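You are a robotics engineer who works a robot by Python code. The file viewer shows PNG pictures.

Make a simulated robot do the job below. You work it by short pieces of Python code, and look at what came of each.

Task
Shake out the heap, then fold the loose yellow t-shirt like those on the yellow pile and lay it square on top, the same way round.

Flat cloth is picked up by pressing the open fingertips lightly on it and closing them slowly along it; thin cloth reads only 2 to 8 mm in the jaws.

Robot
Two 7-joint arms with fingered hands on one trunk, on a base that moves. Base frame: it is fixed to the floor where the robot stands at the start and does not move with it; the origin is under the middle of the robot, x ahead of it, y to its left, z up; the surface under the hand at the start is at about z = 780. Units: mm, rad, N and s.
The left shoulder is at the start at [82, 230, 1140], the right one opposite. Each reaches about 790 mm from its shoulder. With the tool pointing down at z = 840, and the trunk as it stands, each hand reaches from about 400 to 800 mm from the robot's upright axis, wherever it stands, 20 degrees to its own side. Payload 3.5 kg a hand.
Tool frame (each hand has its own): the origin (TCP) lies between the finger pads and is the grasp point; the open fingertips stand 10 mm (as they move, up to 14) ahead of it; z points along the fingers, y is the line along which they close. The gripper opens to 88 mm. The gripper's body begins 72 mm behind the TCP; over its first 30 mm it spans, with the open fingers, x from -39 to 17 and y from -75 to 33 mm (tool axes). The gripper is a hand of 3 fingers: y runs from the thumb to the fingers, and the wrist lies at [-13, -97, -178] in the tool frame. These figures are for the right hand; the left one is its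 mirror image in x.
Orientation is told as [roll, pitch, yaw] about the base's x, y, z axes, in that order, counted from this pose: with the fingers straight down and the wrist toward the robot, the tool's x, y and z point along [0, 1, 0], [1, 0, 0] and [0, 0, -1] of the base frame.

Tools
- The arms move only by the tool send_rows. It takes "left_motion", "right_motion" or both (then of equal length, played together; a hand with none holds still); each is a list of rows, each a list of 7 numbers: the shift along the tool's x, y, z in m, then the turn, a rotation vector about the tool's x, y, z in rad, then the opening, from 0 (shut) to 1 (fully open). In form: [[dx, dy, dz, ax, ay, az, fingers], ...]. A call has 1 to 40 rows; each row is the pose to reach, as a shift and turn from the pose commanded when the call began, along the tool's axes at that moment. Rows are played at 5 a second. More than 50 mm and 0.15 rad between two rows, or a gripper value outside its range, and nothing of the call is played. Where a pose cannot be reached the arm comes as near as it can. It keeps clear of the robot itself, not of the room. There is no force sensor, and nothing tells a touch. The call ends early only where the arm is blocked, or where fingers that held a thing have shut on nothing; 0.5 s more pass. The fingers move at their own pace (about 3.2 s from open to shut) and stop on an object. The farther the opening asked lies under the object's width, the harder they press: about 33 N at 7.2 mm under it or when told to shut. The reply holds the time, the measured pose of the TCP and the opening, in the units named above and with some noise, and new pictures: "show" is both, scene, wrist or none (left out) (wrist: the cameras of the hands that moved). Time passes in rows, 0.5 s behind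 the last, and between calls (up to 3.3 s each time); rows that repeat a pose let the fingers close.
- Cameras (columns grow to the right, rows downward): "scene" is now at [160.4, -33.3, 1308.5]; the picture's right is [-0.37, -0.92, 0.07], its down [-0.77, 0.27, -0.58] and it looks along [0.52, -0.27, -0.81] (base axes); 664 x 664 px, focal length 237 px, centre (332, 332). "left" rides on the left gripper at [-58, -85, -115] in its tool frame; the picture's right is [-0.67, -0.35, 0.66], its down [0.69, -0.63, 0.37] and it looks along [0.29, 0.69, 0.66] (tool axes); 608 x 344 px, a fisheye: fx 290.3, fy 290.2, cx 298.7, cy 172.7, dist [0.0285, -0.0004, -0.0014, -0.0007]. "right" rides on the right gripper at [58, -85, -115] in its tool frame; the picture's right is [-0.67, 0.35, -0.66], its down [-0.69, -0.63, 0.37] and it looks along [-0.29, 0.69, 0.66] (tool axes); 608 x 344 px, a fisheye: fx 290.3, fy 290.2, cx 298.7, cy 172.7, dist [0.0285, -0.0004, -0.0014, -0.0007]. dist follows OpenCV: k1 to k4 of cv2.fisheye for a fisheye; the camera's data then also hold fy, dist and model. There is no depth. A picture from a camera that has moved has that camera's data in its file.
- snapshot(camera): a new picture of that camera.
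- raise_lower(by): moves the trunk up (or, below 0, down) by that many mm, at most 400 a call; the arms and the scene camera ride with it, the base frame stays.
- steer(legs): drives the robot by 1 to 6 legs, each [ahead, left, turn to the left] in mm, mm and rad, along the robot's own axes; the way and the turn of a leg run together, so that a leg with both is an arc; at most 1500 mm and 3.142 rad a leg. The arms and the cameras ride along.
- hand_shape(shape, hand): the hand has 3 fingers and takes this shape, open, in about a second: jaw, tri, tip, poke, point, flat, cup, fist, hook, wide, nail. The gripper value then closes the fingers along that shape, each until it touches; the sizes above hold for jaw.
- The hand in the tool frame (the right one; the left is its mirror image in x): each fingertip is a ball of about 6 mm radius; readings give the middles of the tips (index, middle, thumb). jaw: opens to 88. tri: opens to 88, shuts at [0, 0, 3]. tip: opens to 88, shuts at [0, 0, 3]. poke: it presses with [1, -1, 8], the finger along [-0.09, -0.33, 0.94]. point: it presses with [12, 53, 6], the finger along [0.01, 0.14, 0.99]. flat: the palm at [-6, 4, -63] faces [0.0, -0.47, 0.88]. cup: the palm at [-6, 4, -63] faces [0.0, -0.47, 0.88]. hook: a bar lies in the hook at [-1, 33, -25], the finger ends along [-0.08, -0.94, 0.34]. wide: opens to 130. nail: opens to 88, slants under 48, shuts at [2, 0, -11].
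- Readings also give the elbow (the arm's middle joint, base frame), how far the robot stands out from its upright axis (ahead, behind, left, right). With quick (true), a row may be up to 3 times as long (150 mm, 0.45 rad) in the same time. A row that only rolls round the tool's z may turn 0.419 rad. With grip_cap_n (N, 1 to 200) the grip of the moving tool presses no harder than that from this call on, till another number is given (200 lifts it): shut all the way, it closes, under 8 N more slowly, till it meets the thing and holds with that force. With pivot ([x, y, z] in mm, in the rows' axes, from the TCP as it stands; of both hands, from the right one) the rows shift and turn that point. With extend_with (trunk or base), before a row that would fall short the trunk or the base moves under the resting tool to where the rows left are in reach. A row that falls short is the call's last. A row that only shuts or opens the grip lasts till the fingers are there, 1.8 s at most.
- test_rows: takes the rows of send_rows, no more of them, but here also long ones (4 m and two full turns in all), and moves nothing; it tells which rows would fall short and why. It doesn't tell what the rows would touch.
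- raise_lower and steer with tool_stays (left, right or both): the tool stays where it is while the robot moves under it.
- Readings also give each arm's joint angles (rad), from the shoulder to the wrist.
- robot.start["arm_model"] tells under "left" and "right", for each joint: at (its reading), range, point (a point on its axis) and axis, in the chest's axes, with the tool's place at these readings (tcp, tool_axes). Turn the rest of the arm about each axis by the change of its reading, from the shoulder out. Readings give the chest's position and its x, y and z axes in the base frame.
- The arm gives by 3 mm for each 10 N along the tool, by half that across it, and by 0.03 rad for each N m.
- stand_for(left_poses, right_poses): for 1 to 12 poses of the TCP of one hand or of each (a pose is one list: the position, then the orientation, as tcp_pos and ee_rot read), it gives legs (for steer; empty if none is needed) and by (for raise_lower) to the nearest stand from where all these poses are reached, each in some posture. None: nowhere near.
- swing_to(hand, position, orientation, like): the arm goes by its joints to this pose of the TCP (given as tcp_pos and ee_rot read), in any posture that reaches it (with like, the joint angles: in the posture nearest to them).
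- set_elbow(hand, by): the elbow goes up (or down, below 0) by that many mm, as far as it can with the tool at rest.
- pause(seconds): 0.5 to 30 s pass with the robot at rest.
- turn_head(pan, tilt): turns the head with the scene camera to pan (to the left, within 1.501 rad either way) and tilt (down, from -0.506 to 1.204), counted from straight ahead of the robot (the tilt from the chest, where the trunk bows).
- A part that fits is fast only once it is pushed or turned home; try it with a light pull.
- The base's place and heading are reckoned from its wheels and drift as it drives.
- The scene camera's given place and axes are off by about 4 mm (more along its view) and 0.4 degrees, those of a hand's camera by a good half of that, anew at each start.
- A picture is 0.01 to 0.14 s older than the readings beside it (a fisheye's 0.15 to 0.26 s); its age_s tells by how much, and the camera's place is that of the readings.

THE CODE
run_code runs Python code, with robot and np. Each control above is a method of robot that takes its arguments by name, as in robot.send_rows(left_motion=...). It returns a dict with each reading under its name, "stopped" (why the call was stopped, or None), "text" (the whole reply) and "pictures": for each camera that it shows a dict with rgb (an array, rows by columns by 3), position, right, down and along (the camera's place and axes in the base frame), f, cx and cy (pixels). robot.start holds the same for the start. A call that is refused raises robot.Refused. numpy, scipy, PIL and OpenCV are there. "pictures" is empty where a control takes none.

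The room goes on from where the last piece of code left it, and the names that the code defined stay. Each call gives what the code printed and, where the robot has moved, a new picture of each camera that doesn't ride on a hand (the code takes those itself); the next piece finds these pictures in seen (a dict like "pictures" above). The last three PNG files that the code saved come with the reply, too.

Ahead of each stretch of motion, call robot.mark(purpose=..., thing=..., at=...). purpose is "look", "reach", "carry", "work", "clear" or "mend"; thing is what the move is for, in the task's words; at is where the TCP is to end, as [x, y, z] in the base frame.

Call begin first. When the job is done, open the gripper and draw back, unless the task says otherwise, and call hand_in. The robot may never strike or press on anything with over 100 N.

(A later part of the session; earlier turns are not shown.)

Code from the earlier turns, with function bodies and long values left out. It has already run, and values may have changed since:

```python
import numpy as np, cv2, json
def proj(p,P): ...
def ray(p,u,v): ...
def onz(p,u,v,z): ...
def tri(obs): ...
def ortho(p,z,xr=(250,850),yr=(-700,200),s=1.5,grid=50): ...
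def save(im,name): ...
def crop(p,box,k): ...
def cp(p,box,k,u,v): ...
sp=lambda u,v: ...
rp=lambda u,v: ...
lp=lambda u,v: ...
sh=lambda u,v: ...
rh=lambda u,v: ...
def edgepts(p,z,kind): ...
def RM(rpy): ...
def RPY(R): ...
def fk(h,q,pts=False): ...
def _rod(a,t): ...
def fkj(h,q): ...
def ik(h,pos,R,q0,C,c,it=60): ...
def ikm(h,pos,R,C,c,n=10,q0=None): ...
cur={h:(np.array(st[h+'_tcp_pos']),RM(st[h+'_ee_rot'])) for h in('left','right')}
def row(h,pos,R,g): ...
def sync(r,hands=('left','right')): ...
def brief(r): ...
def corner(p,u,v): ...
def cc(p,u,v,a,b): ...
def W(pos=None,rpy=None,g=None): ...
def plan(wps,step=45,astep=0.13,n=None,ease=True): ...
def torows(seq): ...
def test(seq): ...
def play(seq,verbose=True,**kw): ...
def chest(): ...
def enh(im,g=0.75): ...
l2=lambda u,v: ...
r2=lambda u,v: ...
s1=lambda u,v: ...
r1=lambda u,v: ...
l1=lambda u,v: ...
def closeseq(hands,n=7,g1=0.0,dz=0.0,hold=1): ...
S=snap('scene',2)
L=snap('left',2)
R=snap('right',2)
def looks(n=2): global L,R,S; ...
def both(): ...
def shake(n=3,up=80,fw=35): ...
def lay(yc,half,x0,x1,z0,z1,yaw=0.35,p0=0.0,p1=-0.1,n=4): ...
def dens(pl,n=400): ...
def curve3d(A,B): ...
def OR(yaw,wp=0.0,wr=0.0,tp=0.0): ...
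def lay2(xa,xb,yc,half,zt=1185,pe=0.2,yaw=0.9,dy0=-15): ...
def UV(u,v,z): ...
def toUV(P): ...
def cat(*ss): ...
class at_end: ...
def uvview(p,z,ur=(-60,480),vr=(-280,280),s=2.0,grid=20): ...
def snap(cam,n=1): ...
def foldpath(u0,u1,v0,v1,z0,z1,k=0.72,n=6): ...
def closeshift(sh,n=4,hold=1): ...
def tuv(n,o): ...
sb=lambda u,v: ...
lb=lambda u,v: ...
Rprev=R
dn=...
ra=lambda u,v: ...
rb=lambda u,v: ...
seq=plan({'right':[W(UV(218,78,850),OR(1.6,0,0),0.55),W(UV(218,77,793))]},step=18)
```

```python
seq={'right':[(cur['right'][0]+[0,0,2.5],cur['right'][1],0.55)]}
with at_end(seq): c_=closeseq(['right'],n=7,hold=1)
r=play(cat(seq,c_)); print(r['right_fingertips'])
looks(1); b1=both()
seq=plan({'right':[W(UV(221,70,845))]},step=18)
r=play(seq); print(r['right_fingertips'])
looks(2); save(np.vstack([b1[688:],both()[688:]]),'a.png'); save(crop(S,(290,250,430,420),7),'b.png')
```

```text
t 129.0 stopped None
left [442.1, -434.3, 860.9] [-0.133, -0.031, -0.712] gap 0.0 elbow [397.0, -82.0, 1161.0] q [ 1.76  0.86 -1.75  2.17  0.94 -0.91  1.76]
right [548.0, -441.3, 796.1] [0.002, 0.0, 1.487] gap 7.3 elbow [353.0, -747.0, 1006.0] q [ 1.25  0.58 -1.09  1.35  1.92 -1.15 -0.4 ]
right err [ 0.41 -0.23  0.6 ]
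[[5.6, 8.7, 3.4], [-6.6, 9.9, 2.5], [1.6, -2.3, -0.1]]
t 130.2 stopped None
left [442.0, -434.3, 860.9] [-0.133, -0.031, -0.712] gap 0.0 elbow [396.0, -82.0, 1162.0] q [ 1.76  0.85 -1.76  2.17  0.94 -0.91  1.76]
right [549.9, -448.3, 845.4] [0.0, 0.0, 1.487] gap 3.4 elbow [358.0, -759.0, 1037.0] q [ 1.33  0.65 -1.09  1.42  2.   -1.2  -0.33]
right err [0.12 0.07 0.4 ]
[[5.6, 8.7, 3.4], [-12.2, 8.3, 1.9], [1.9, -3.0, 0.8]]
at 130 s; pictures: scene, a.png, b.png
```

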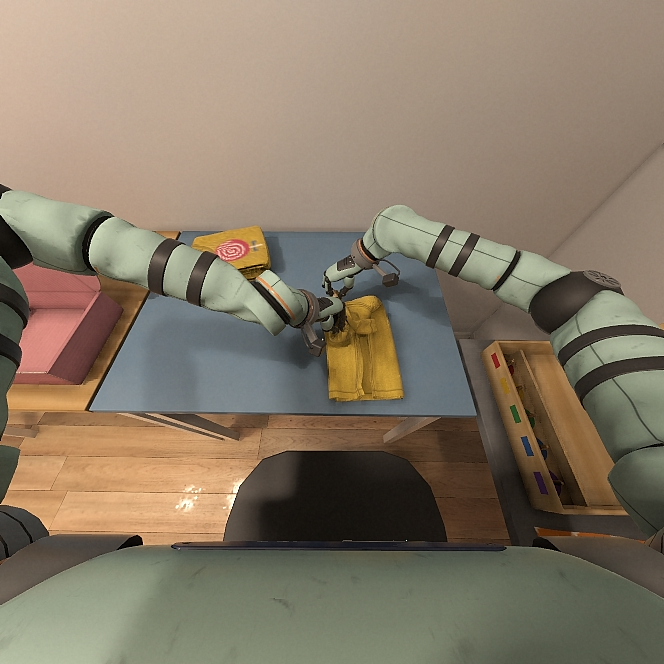

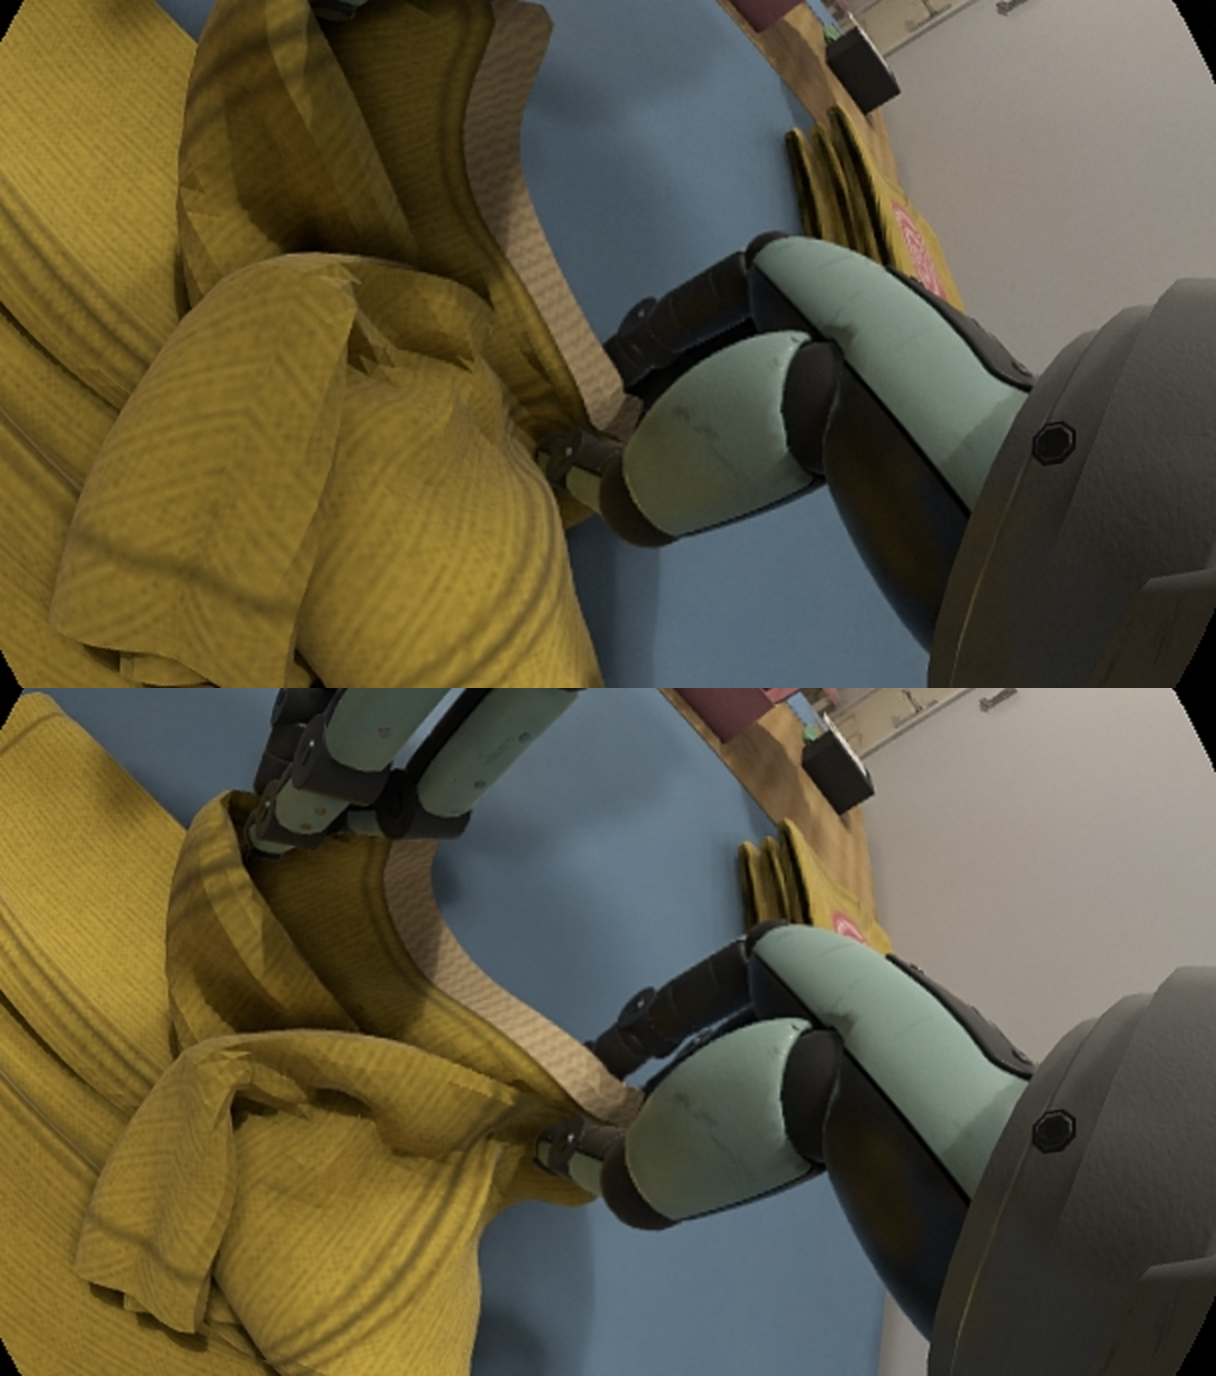

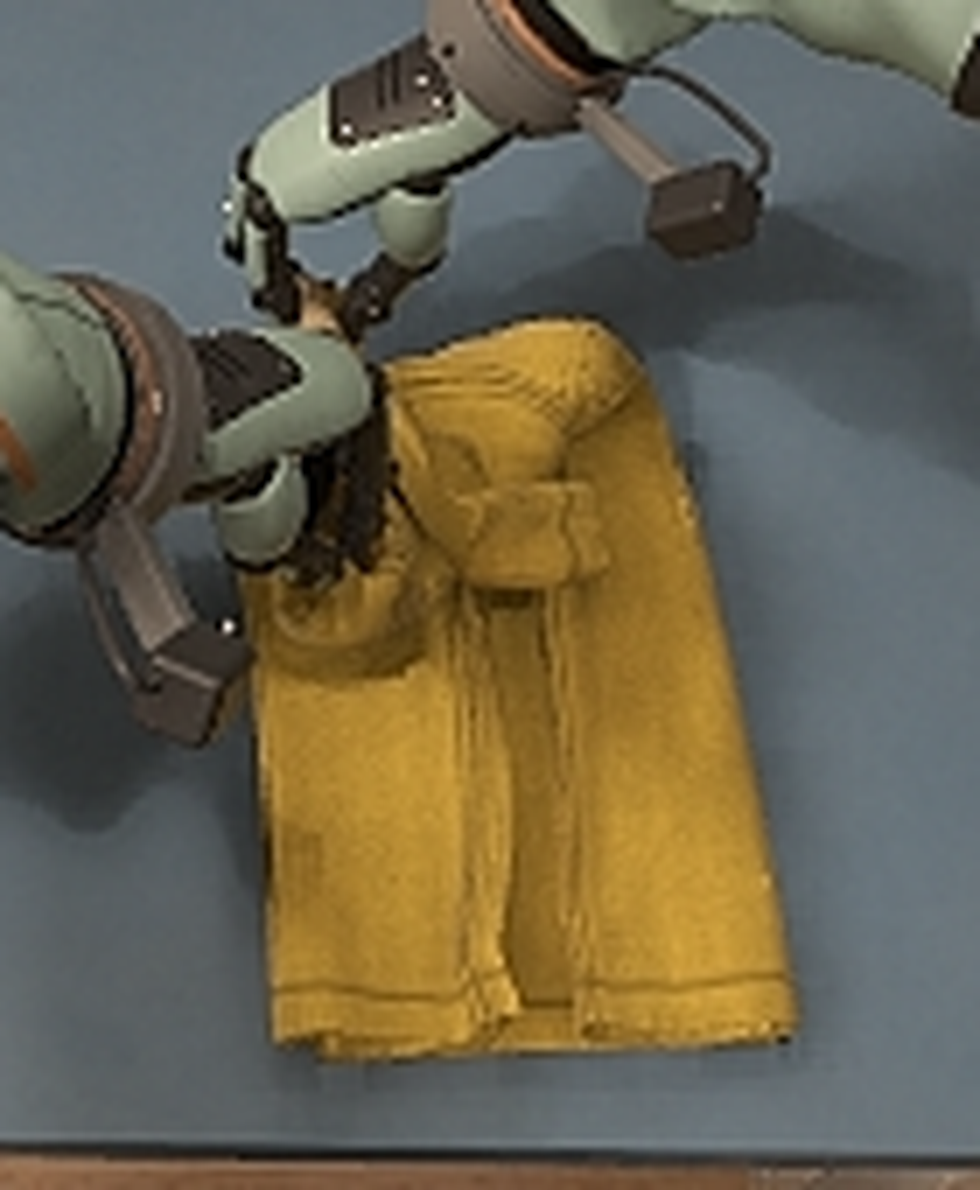

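```python
robot.mark(purpose='mend',thing='the t-shirt (untwist the top half)',at=[float(x) for x in UV(222,-42,935)])
seq=plan({'left':[W(UV(140,76,895),OR(-0.5,0.05,-0.13)),W(UV(185,80,930),OR(-0.35,0.05,-0.13)),W(UV(212,80,945),OR(-0.25,0.05,-0.13))],
          'right':[W(UV(238,25,885),OR(1.15,0,0.05)),W(UV(240,-22,920),OR(0.65,0.03,0.1)),W(UV(222,-42,935),OR(0.3,0.05,0.13))]},step=18)
if test(seq): r=play(seq); print(r['left_fingertips'],r['right_fingertips'])
looks(3); save(both(),'a.png'); save(crop(S,(290,220,440,420),6),'b.png')
```

```text
TEST 11 rows: every row is in reach
left fingertips at the last pose, as now bent (base frame): [[552.0, -447.0, 941.0], [544.0, -428.0, 944.0], [544.0, -442.0, 946.0]]
right fingertips at the last pose, as now bent (base frame): [[546.0, -553.0, 933.0], [548.0, -568.0, 931.0], [535.0, -559.0, 934.0]]
t 133.7 stopped None
left [544.2, -438.0, 944.0] [-0.14, 0.01, -0.368] gap 0.0 elbow [390.0, -112.0, 1228.0] q [ 2.02  0.83 -1.77  1.87  1.43 -0.95  1.71]
right [537.8, -559.0, 935.4] [0.141, 0.007, 0.192] gap 3.4 elbow [305.0, -864.0, 1120.1] q [ 1.44  1.13 -1.15  2.03  1.43 -1.3   1.5 ]
left err [ 2.23 -0.58 -1.  ]
right err [-0.35  0.76  0.4 ]
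[[-5.1, 11.2, 3.2], [9.0, -2.5, -0.8], [-3.7, 2.3, -0.8]] [[4.6, 8.6, 3.0], [-6.4, 9.4, 3.4], [1.3, -3.1, 1.4]]
at 134 s; pictures: scene, a.png, b.png
```

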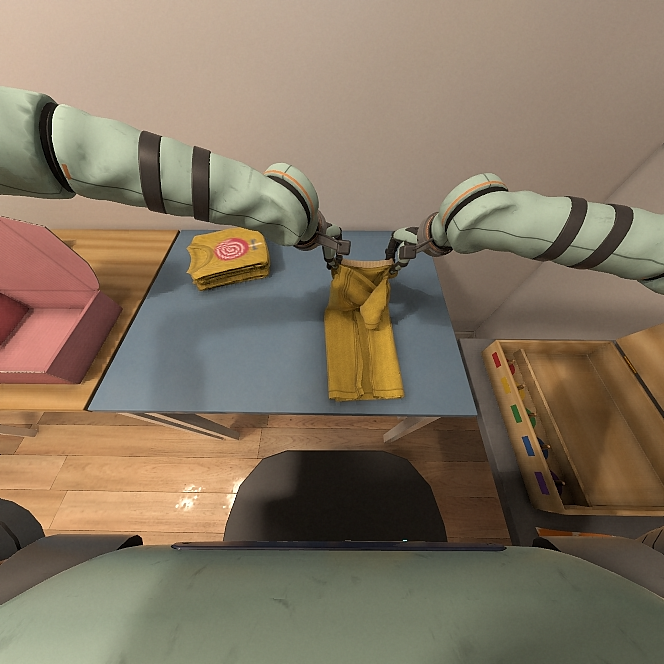

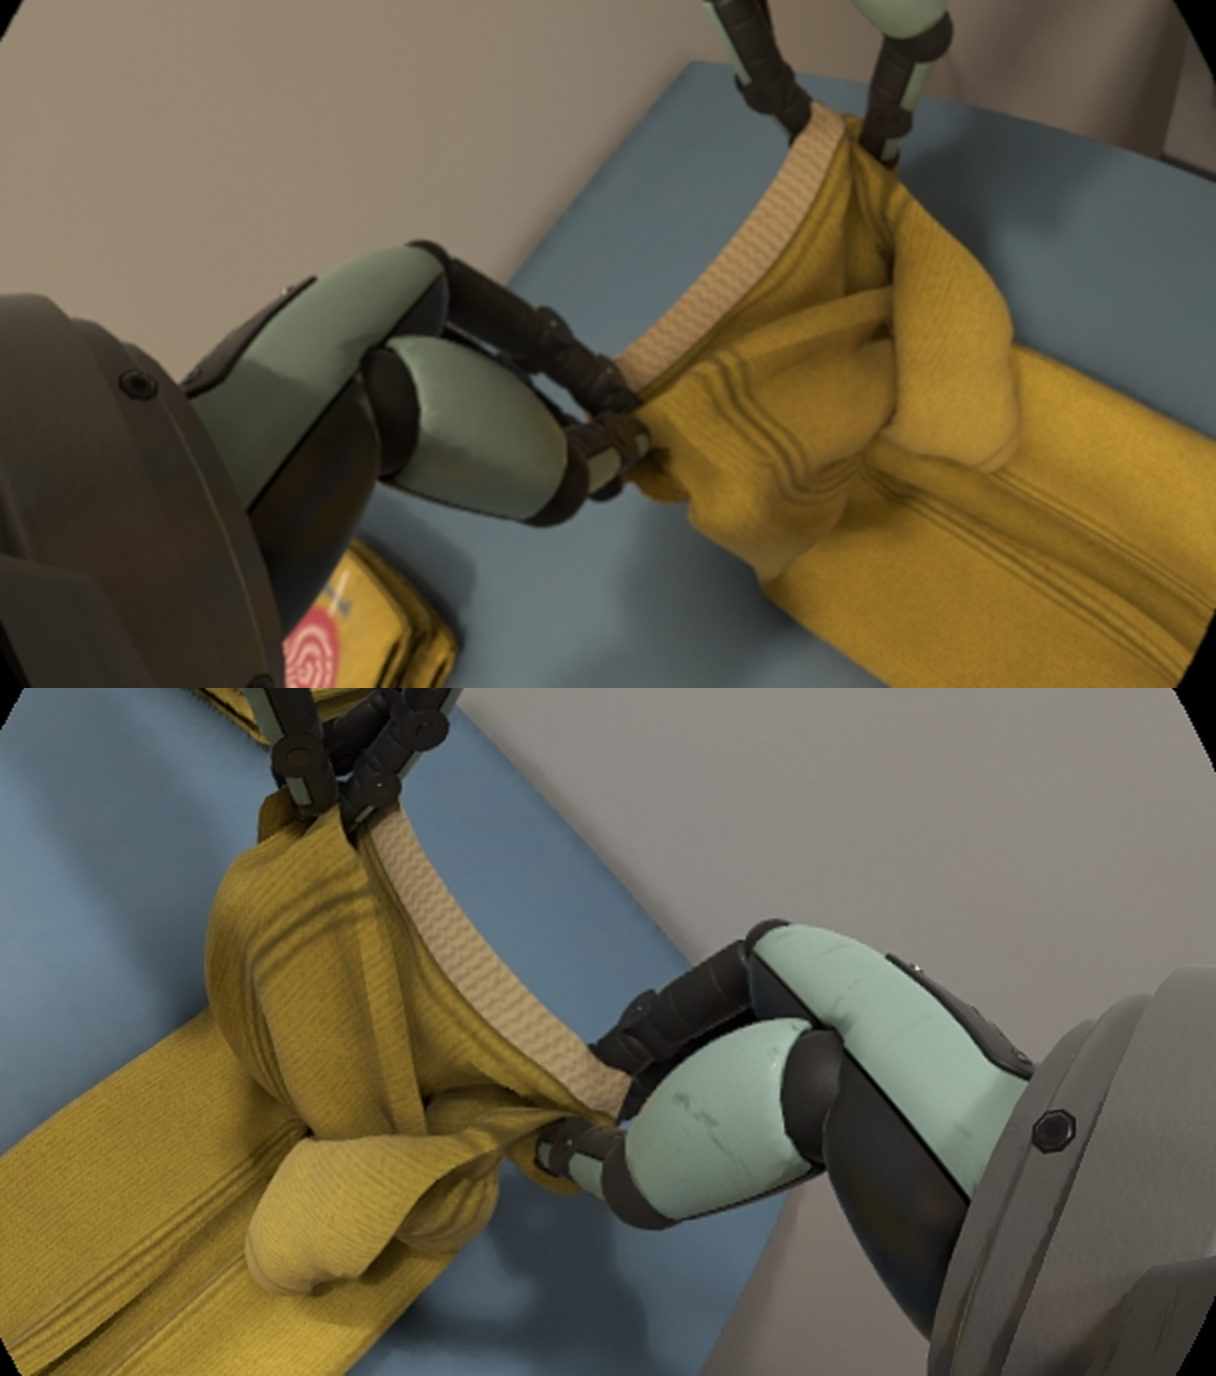

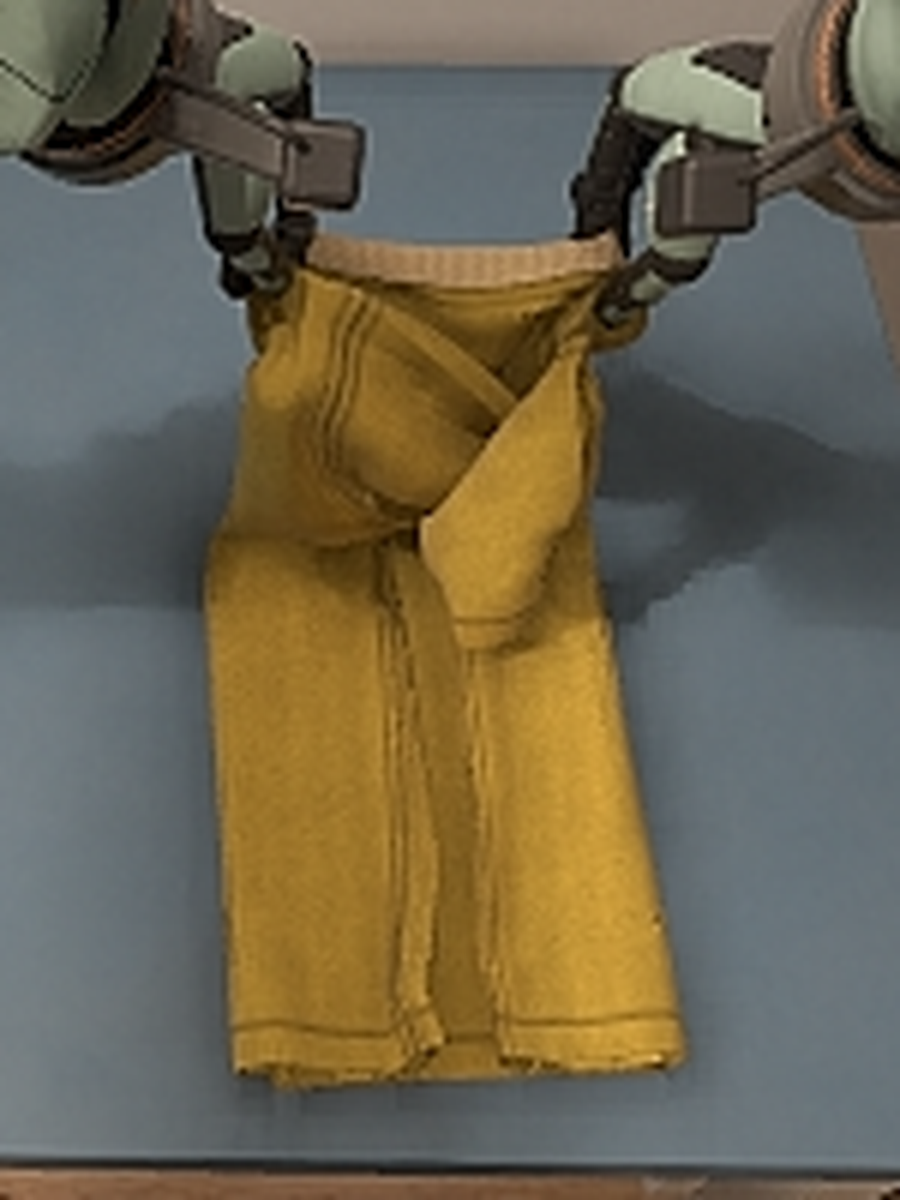

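```python
sb=lambda u,v:cp(S,(290,220),6,u,v); lb=lambda u,v:(L,u/2-.5,v/2-.5); rb=lambda u,v:(R,u/2-.5,(v-688)/2-.5)
tuv('tip',[sb(470,648),lb(985,470),rb(262,1283)]); tuv('bulge',[sb(422,522),lb(890,432),rb(300,1140)])
tuv('creaseL',[sb(212,545),lb(762,580),rb(208,1012)])
save(uvview(S,792,(-60,300),(-140,140),2.5),'a.png')
save(enh(crop(R,(80,170,330,344),5)),'b.png'); save(enh(crop(L,(360,40,580,300),4.5)),'c.png')
```

```text
tip [157.63 -10.53] 796 [array([0.6, 1.3]), array([ 5.6, -2.8]), array([  0.6, -10.3])]
bulge [192.09  15.15] 842 [array([ 0.2, -0.4]), array([1.3, 2.5]), array([ 1.7, -0.2])]
creaseL [202.38  98.75] 803 [array([ 1. , -0.1]), array([3. , 6.4]), array([ 5. , -3.3])]
at 134 s; pictures: a.png, b.png, c.png
```

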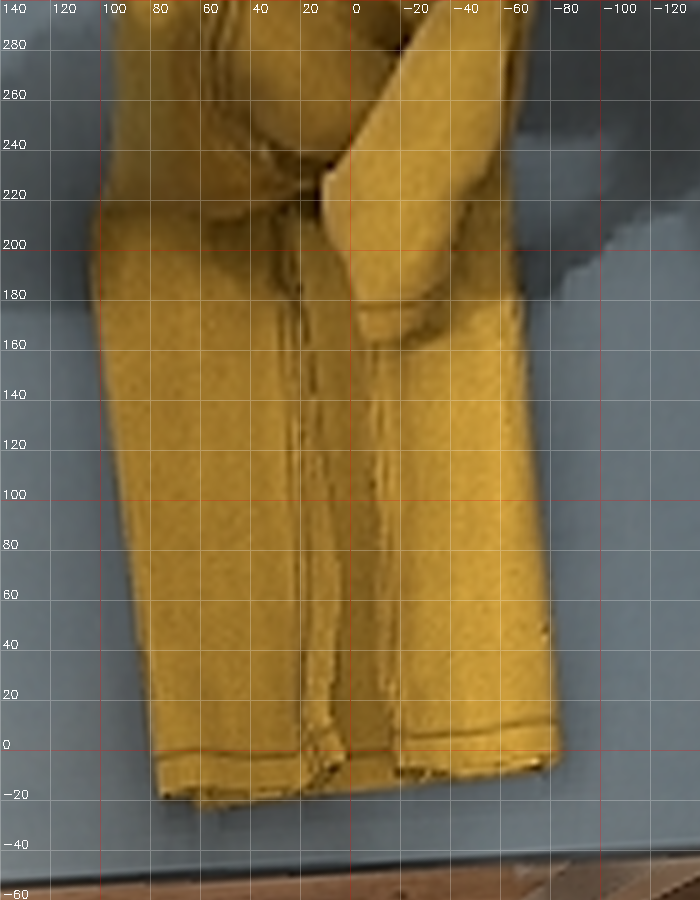

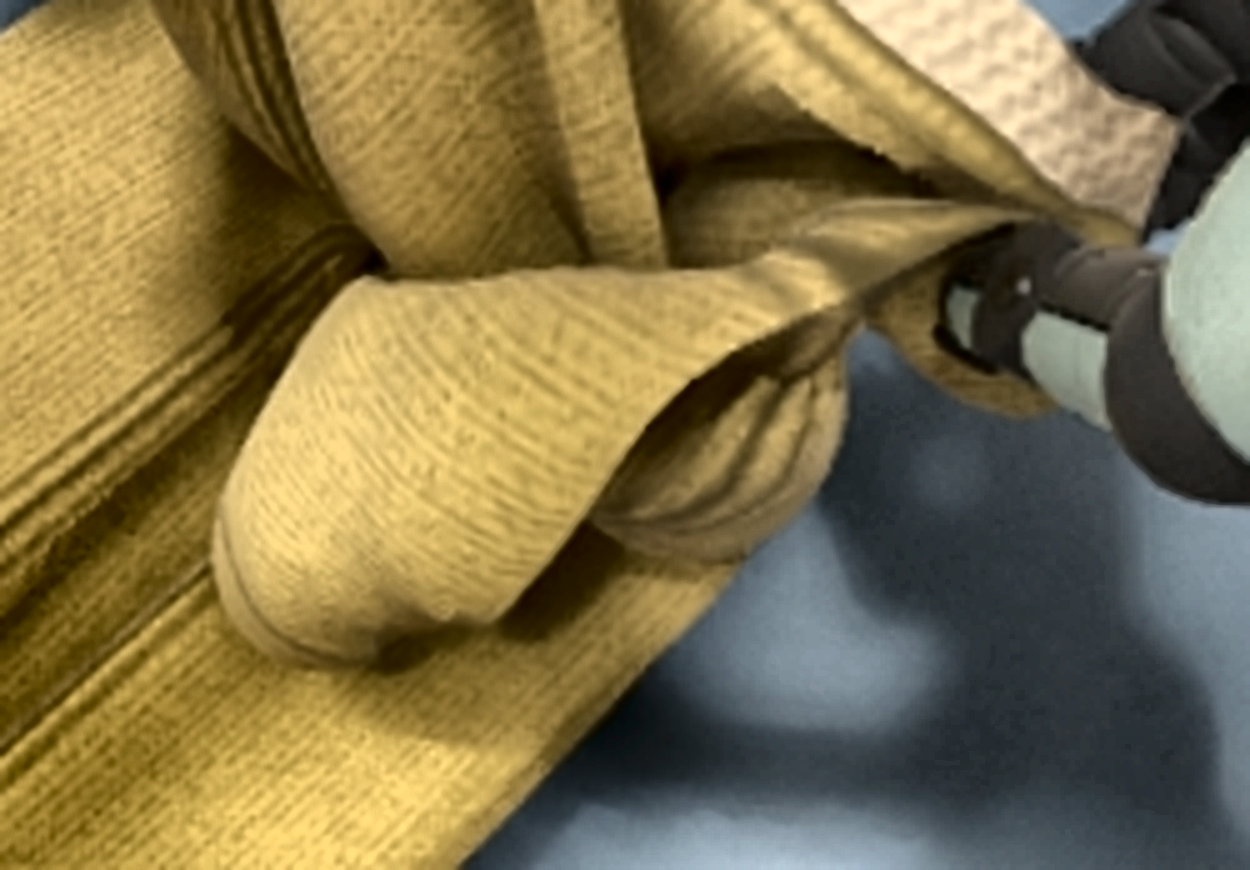

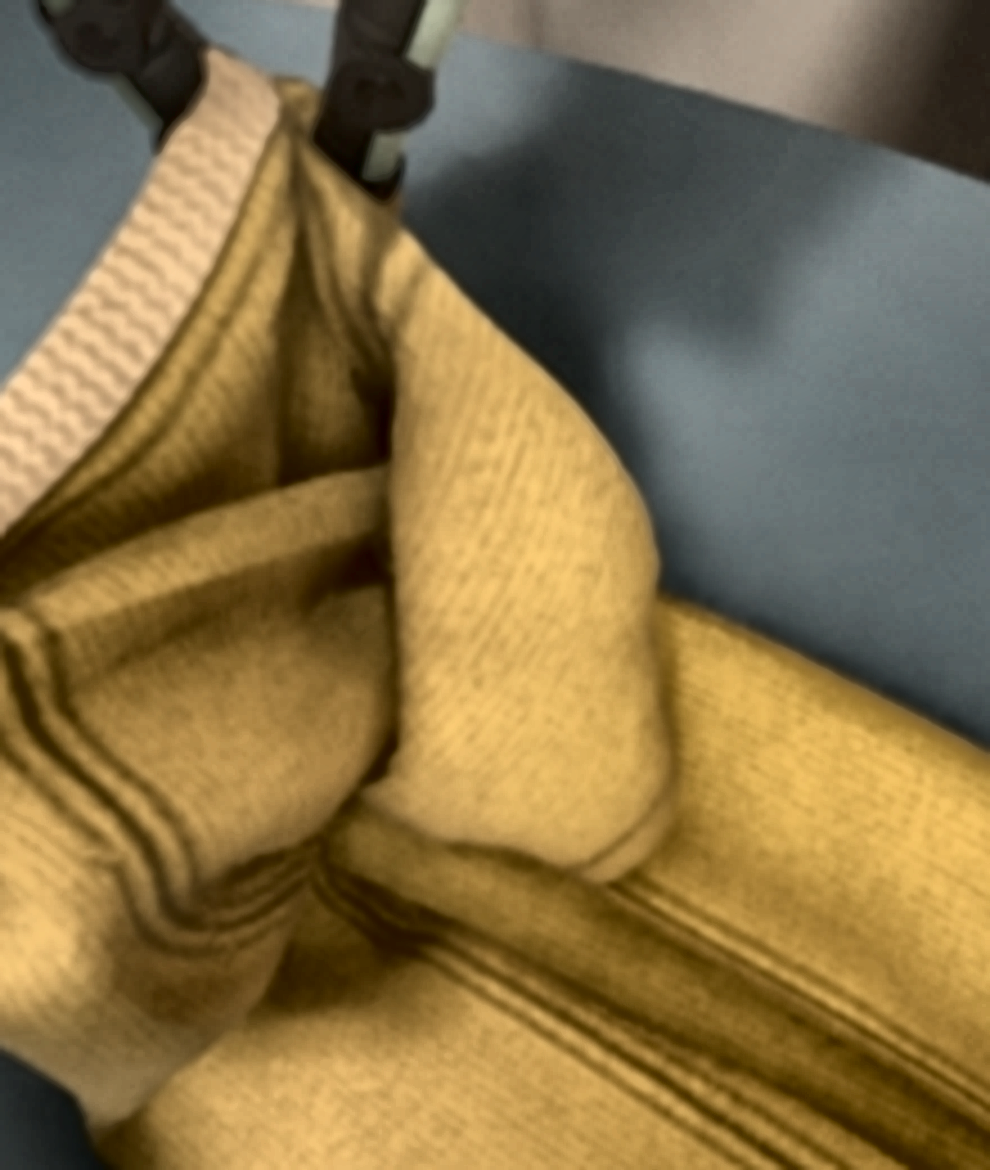

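```python
O=UV(-15,-3,0); TH=-0.113+0.098
ex=np.array([np.cos(TH),np.sin(TH),0]); ey=np.array([-np.sin(TH),np.cos(TH),0])
print(O,toUV(cur['left'][0]),toUV(cur['right'][0]))
robot.mark(purpose='work',thing='the t-shirt (fold it in half)',at=[float(x) for x in UV(85,-59,905)])
seq=plan({'left':[W(UV(198,63,925),OR(-0.25,0.0,-0.13))],'right':[W(UV(208,-59,917),OR(0.25,0.0,0.13))]},step=15)
if test(seq):
    r=play(seq,verbose=False)
    r=robot.steer(legs=[[-120,-4,0]]); sync(r); brief(r); print(r['robot x, y, heading'],r['left_fingertips'],r['right_fingertips'])
    print(toUV(cur['left'][0]),toUV(cur['right'][0]))
looks(3); save(both(),'a.png'); save(uvview(S,792,(-60,300),(-140,140),2.5),'b.png')
```

```text
[ 307.06 -494.29    0.  ] [234.03  60.39] [232.05 -62.  ]
TEST 3 rows: every row is in reach
left fingertips at the last pose, as now bent (base frame): [[517.0, -443.0, 921.0], [507.0, -425.0, 924.0], [509.0, -439.0, 926.0]]
right fingertips at the last pose, as now bent (base frame): [[521.0, -549.0, 915.0], [524.0, -560.0, 914.0], [511.0, -556.0, 916.0]]
t 136.8 stopped None
left [392.4, -434.0, 924.2] [-0.129, -0.031, -0.26] gap 0.0 elbow [276.0, -115.0, 1225.0] q [ 2.01  0.81 -1.79  2.04  1.26 -1.13  2.11]
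right [398.4, -554.7, 917.1] [0.133, -0.03, 0.229] gap 3.4 elbow [180.0, -871.0, 1108.0] q [ 1.37  1.15 -1.16  2.14  1.31 -1.28  1.55]
[-103.9, -412.3, -0.048] [[-5.1, 11.2, 3.2], [9.0, -2.5, -0.8], [-3.7, 2.3, -0.8]] [[4.6, 8.6, 3.0], [-6.4, 9.4, 3.4], [1.3, -3.1, 1.4]]
[84.43 61.56] [ 92.24 -59.03]
at 137 s; pictures: scene, a.png, b.png
```

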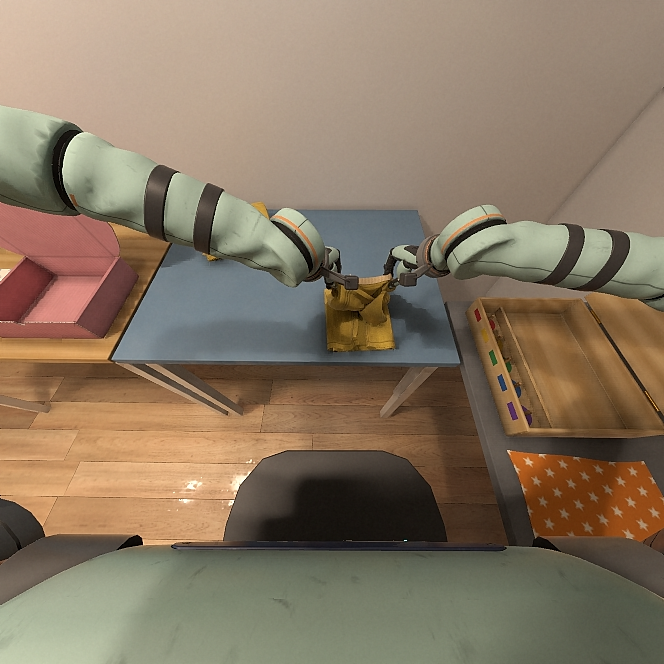

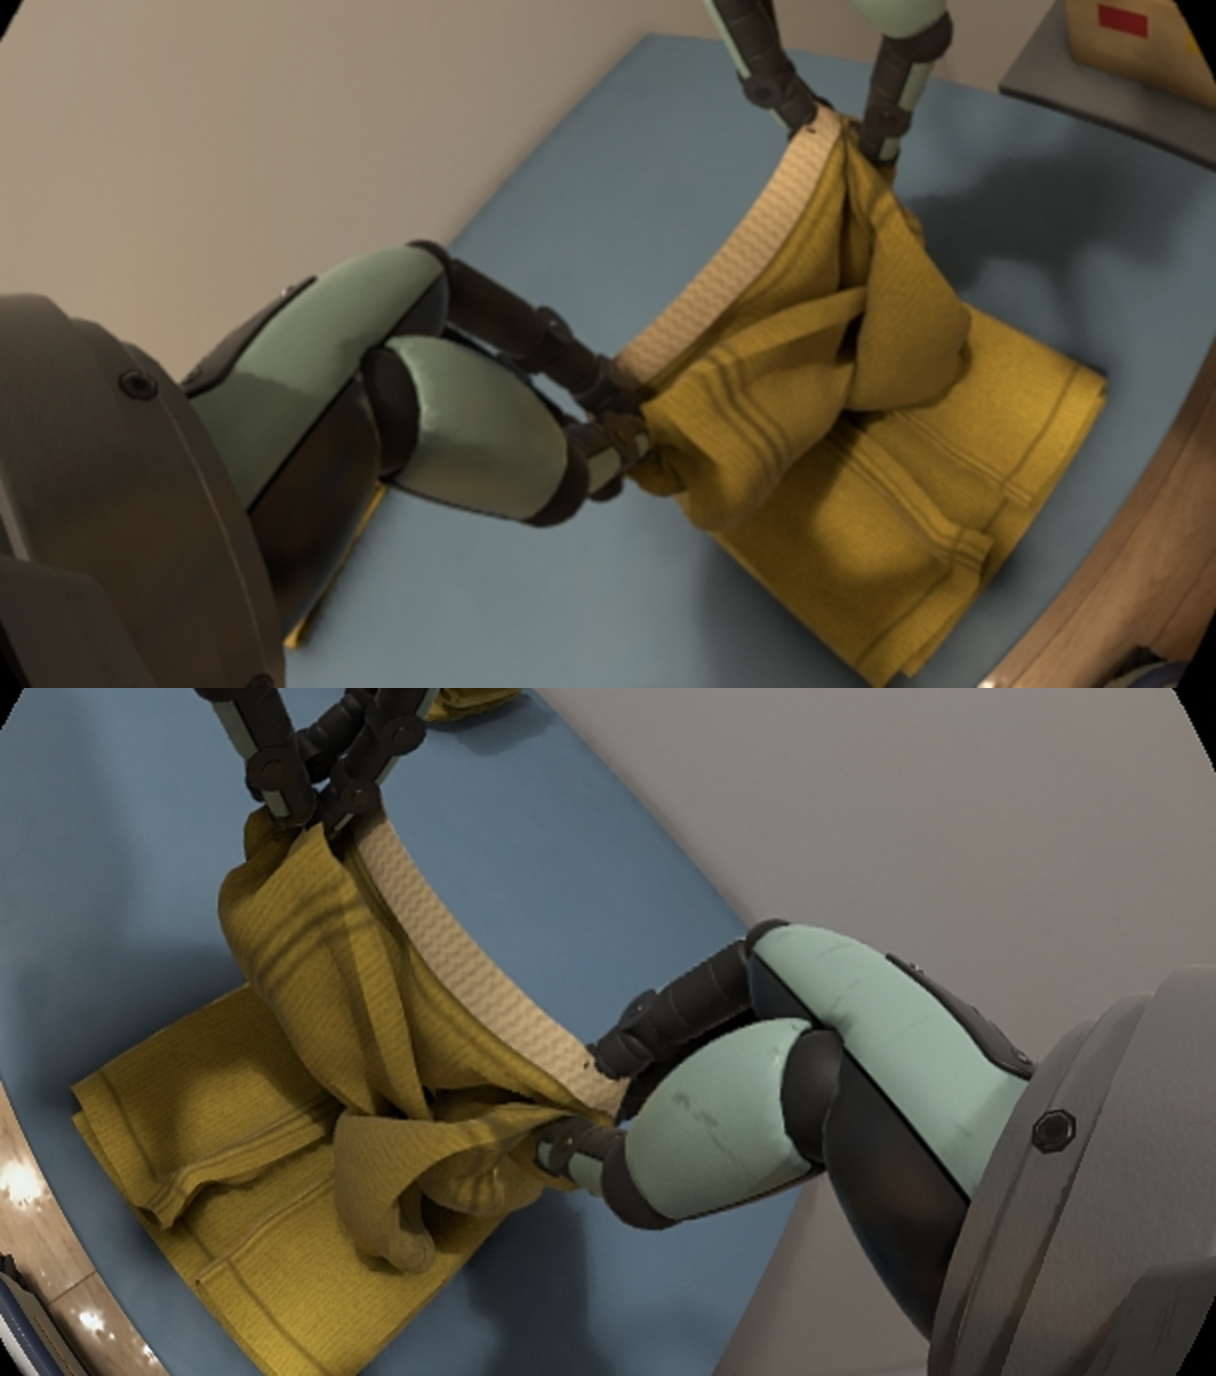

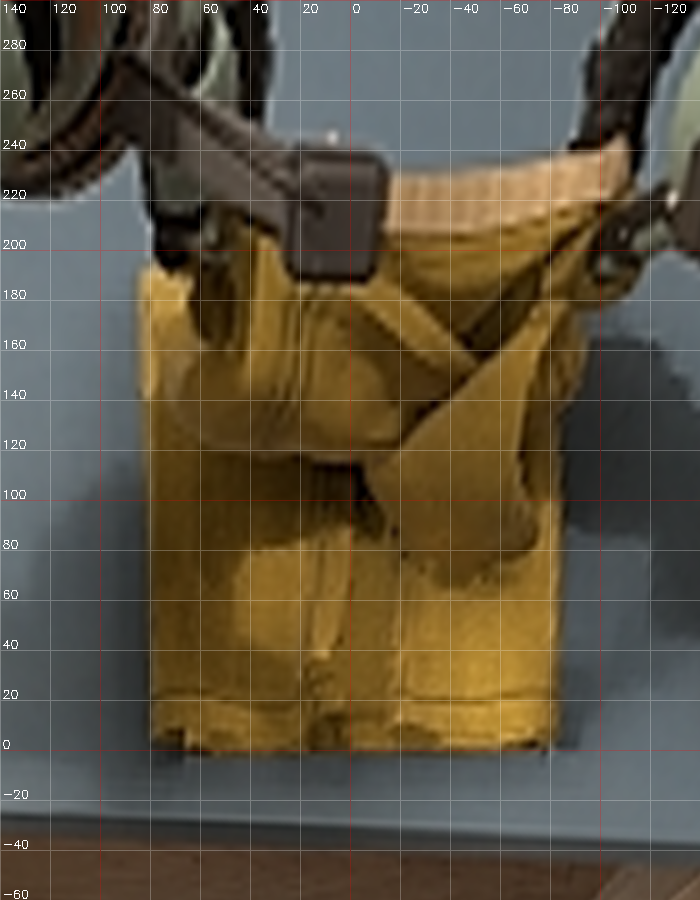

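```python
save(enh(crop(R,(130,180,310,320),6)),'a.png'); save(enh(crop(L,(390,70,520,230),6)),'b.png'); save(enh(crop(S,(320,265,410,360),11)),'c.png')
lb=lambda u,v:(L,u/2-.5,v/2-.5); rb=lambda u,v:(R,u/2-.5,(v-688)/2-.5)
tuv('bulge',[lb(845,405),rb(340,1118)])
for n,q in dict(tip=(415,1272),b=(365,1255)).items(): print(n,[(z,toUV(onz(*rb(*q),z))) for z in (795,810,825,840)])
for n,q in dict(tip=(968,330),b=(950,385)).items(): print(n,[(z,toUV(onz(*lb(*q),z))) for z in (795,810,825,840)])
```

```text
bulge [89.   -2.41] 824 [array([2.3, 1.4]), array([ 1.9, -2.1])]
tip [(795, array([ 79.13, -69.02])), (810, array([ 74.03, -67.16])), (825, array([ 68.93, -65.3 ])), (840, array([ 63.83, -63.44]))]
b [(795, array([ 67.62, -49.68])), (810, array([ 63.23, -49.02])), (825, array([ 58.85, -48.37])), (840, array([ 54.47, -47.71]))]
tip [(795, array([ 77.18, -69.76])), (810, array([ 71.73, -63.09])), (825, array([ 66.28, -56.41])), (840, array([ 60.83, -49.73]))]
b [(795, array([ 69.38, -42.29])), (810, array([ 64.4 , -37.28])), (825, array([ 59.42, -32.26])), (840, array([ 54.44, -27.25]))]
at 137 s; pictures: a.png, b.png, c.png
```

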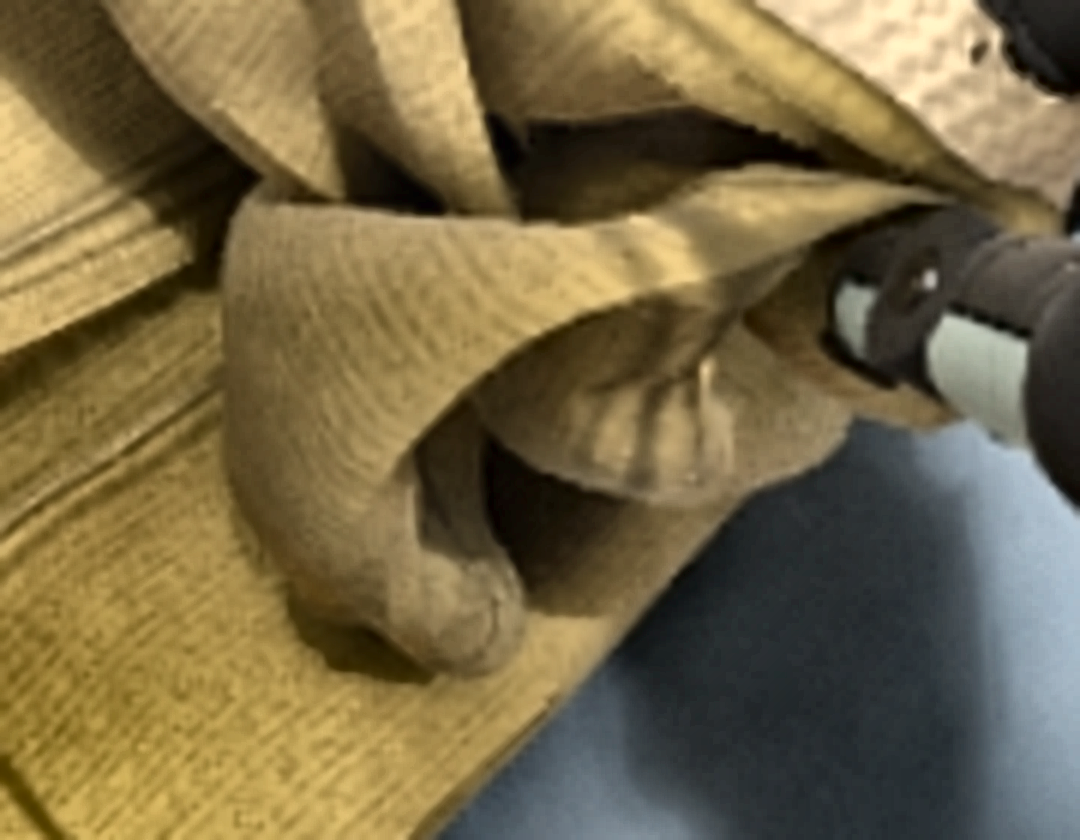

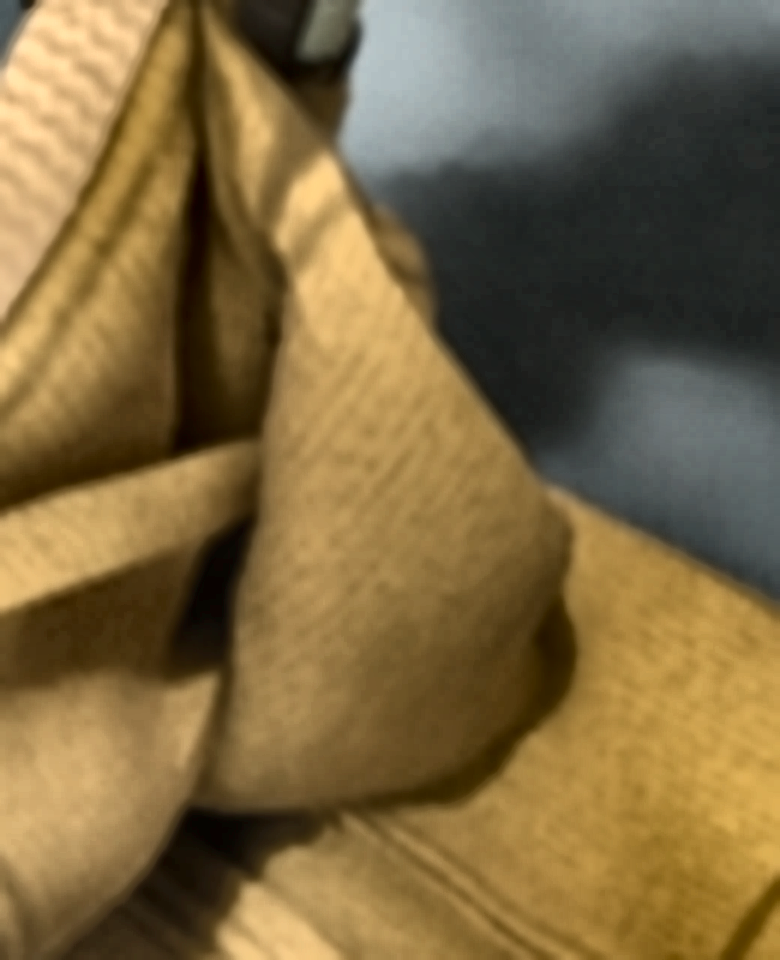

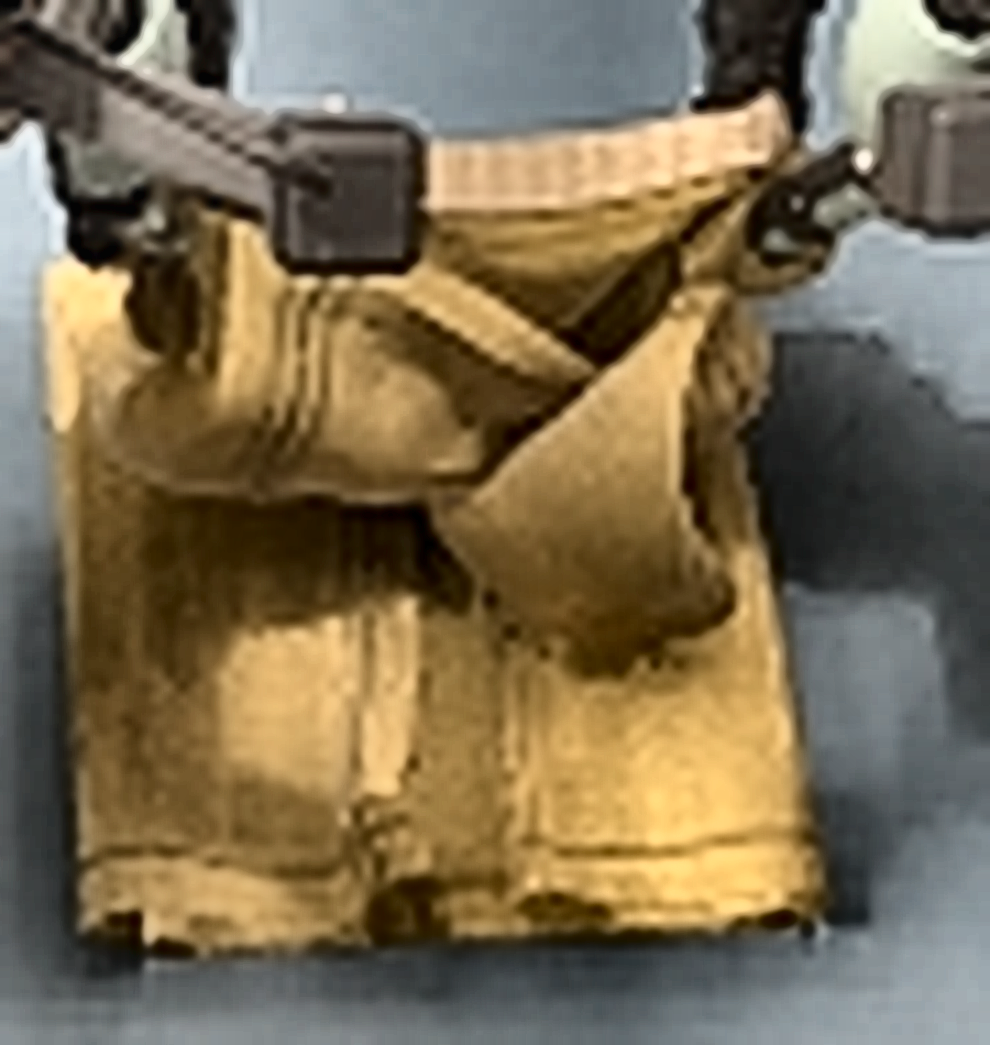

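```python
robot.mark(purpose='work',thing='the t-shirt (fold it in half)',at=[float(x) for x in UV(24,-59,815)])
seq=plan({'left':[W(UV(80,62,880)),W(UV(55,62,845)),W(UV(14,62,814),OR(-0.25,-0.05,-0.13))],'right':[W(UV(90,-59,875)),W(UV(66,-59,843)),W(UV(26,-59,816),OR(0.25,-0.05,0.13))]},step=18)
if test(seq): r=play(seq); print(r['left_fingertips'],r['right_fingertips'])
looks(3); save(both(),'a.png'); save(np.hstack([uvview(S,800,(-60,260),(-130,130),2.5),uvview(L,795,(-60,260),(-130,130),2.5)]),'b.png')
```

```text
TEST 8 rows: every row is in reach
left fingertips at the last pose, as now bent (base frame): [[331.0, -440.0, 812.0], [321.0, -423.0, 814.0], [322.0, -437.0, 816.0]]
right fingertips at the last pose, as now bent (base frame): [[339.0, -547.0, 814.0], [342.0, -557.0, 813.0], [329.0, -554.0, 815.0]]
t 138.9 stopped None
left [321.6, -432.2, 814.0] [-0.117, -0.079, -0.262] gap 0.0 elbow [297.0, -136.0, 1131.0] q [ 1.74  0.65 -1.86  2.18  0.9  -1.44  2.54]
right [331.7, -554.1, 816.0] [0.115, -0.077, 0.229] gap 3.4 elbow [149.0, -883.0, 1033.0] q [ 1.04  1.11 -1.22  2.31  0.82 -1.31  1.76]
left err [-0.39  0.31  0.  ]
right err [-0.47 -0.43  0.  ]
[[-5.1, 11.2, 3.2], [9.0, -2.5, -0.8], [-3.7, 2.3, -0.8]] [[4.6, 8.6, 3.0], [-6.4, 9.4, 3.4], [1.3, -3.1, 1.4]]
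at 139 s; pictures: scene, a.png, b.png
```

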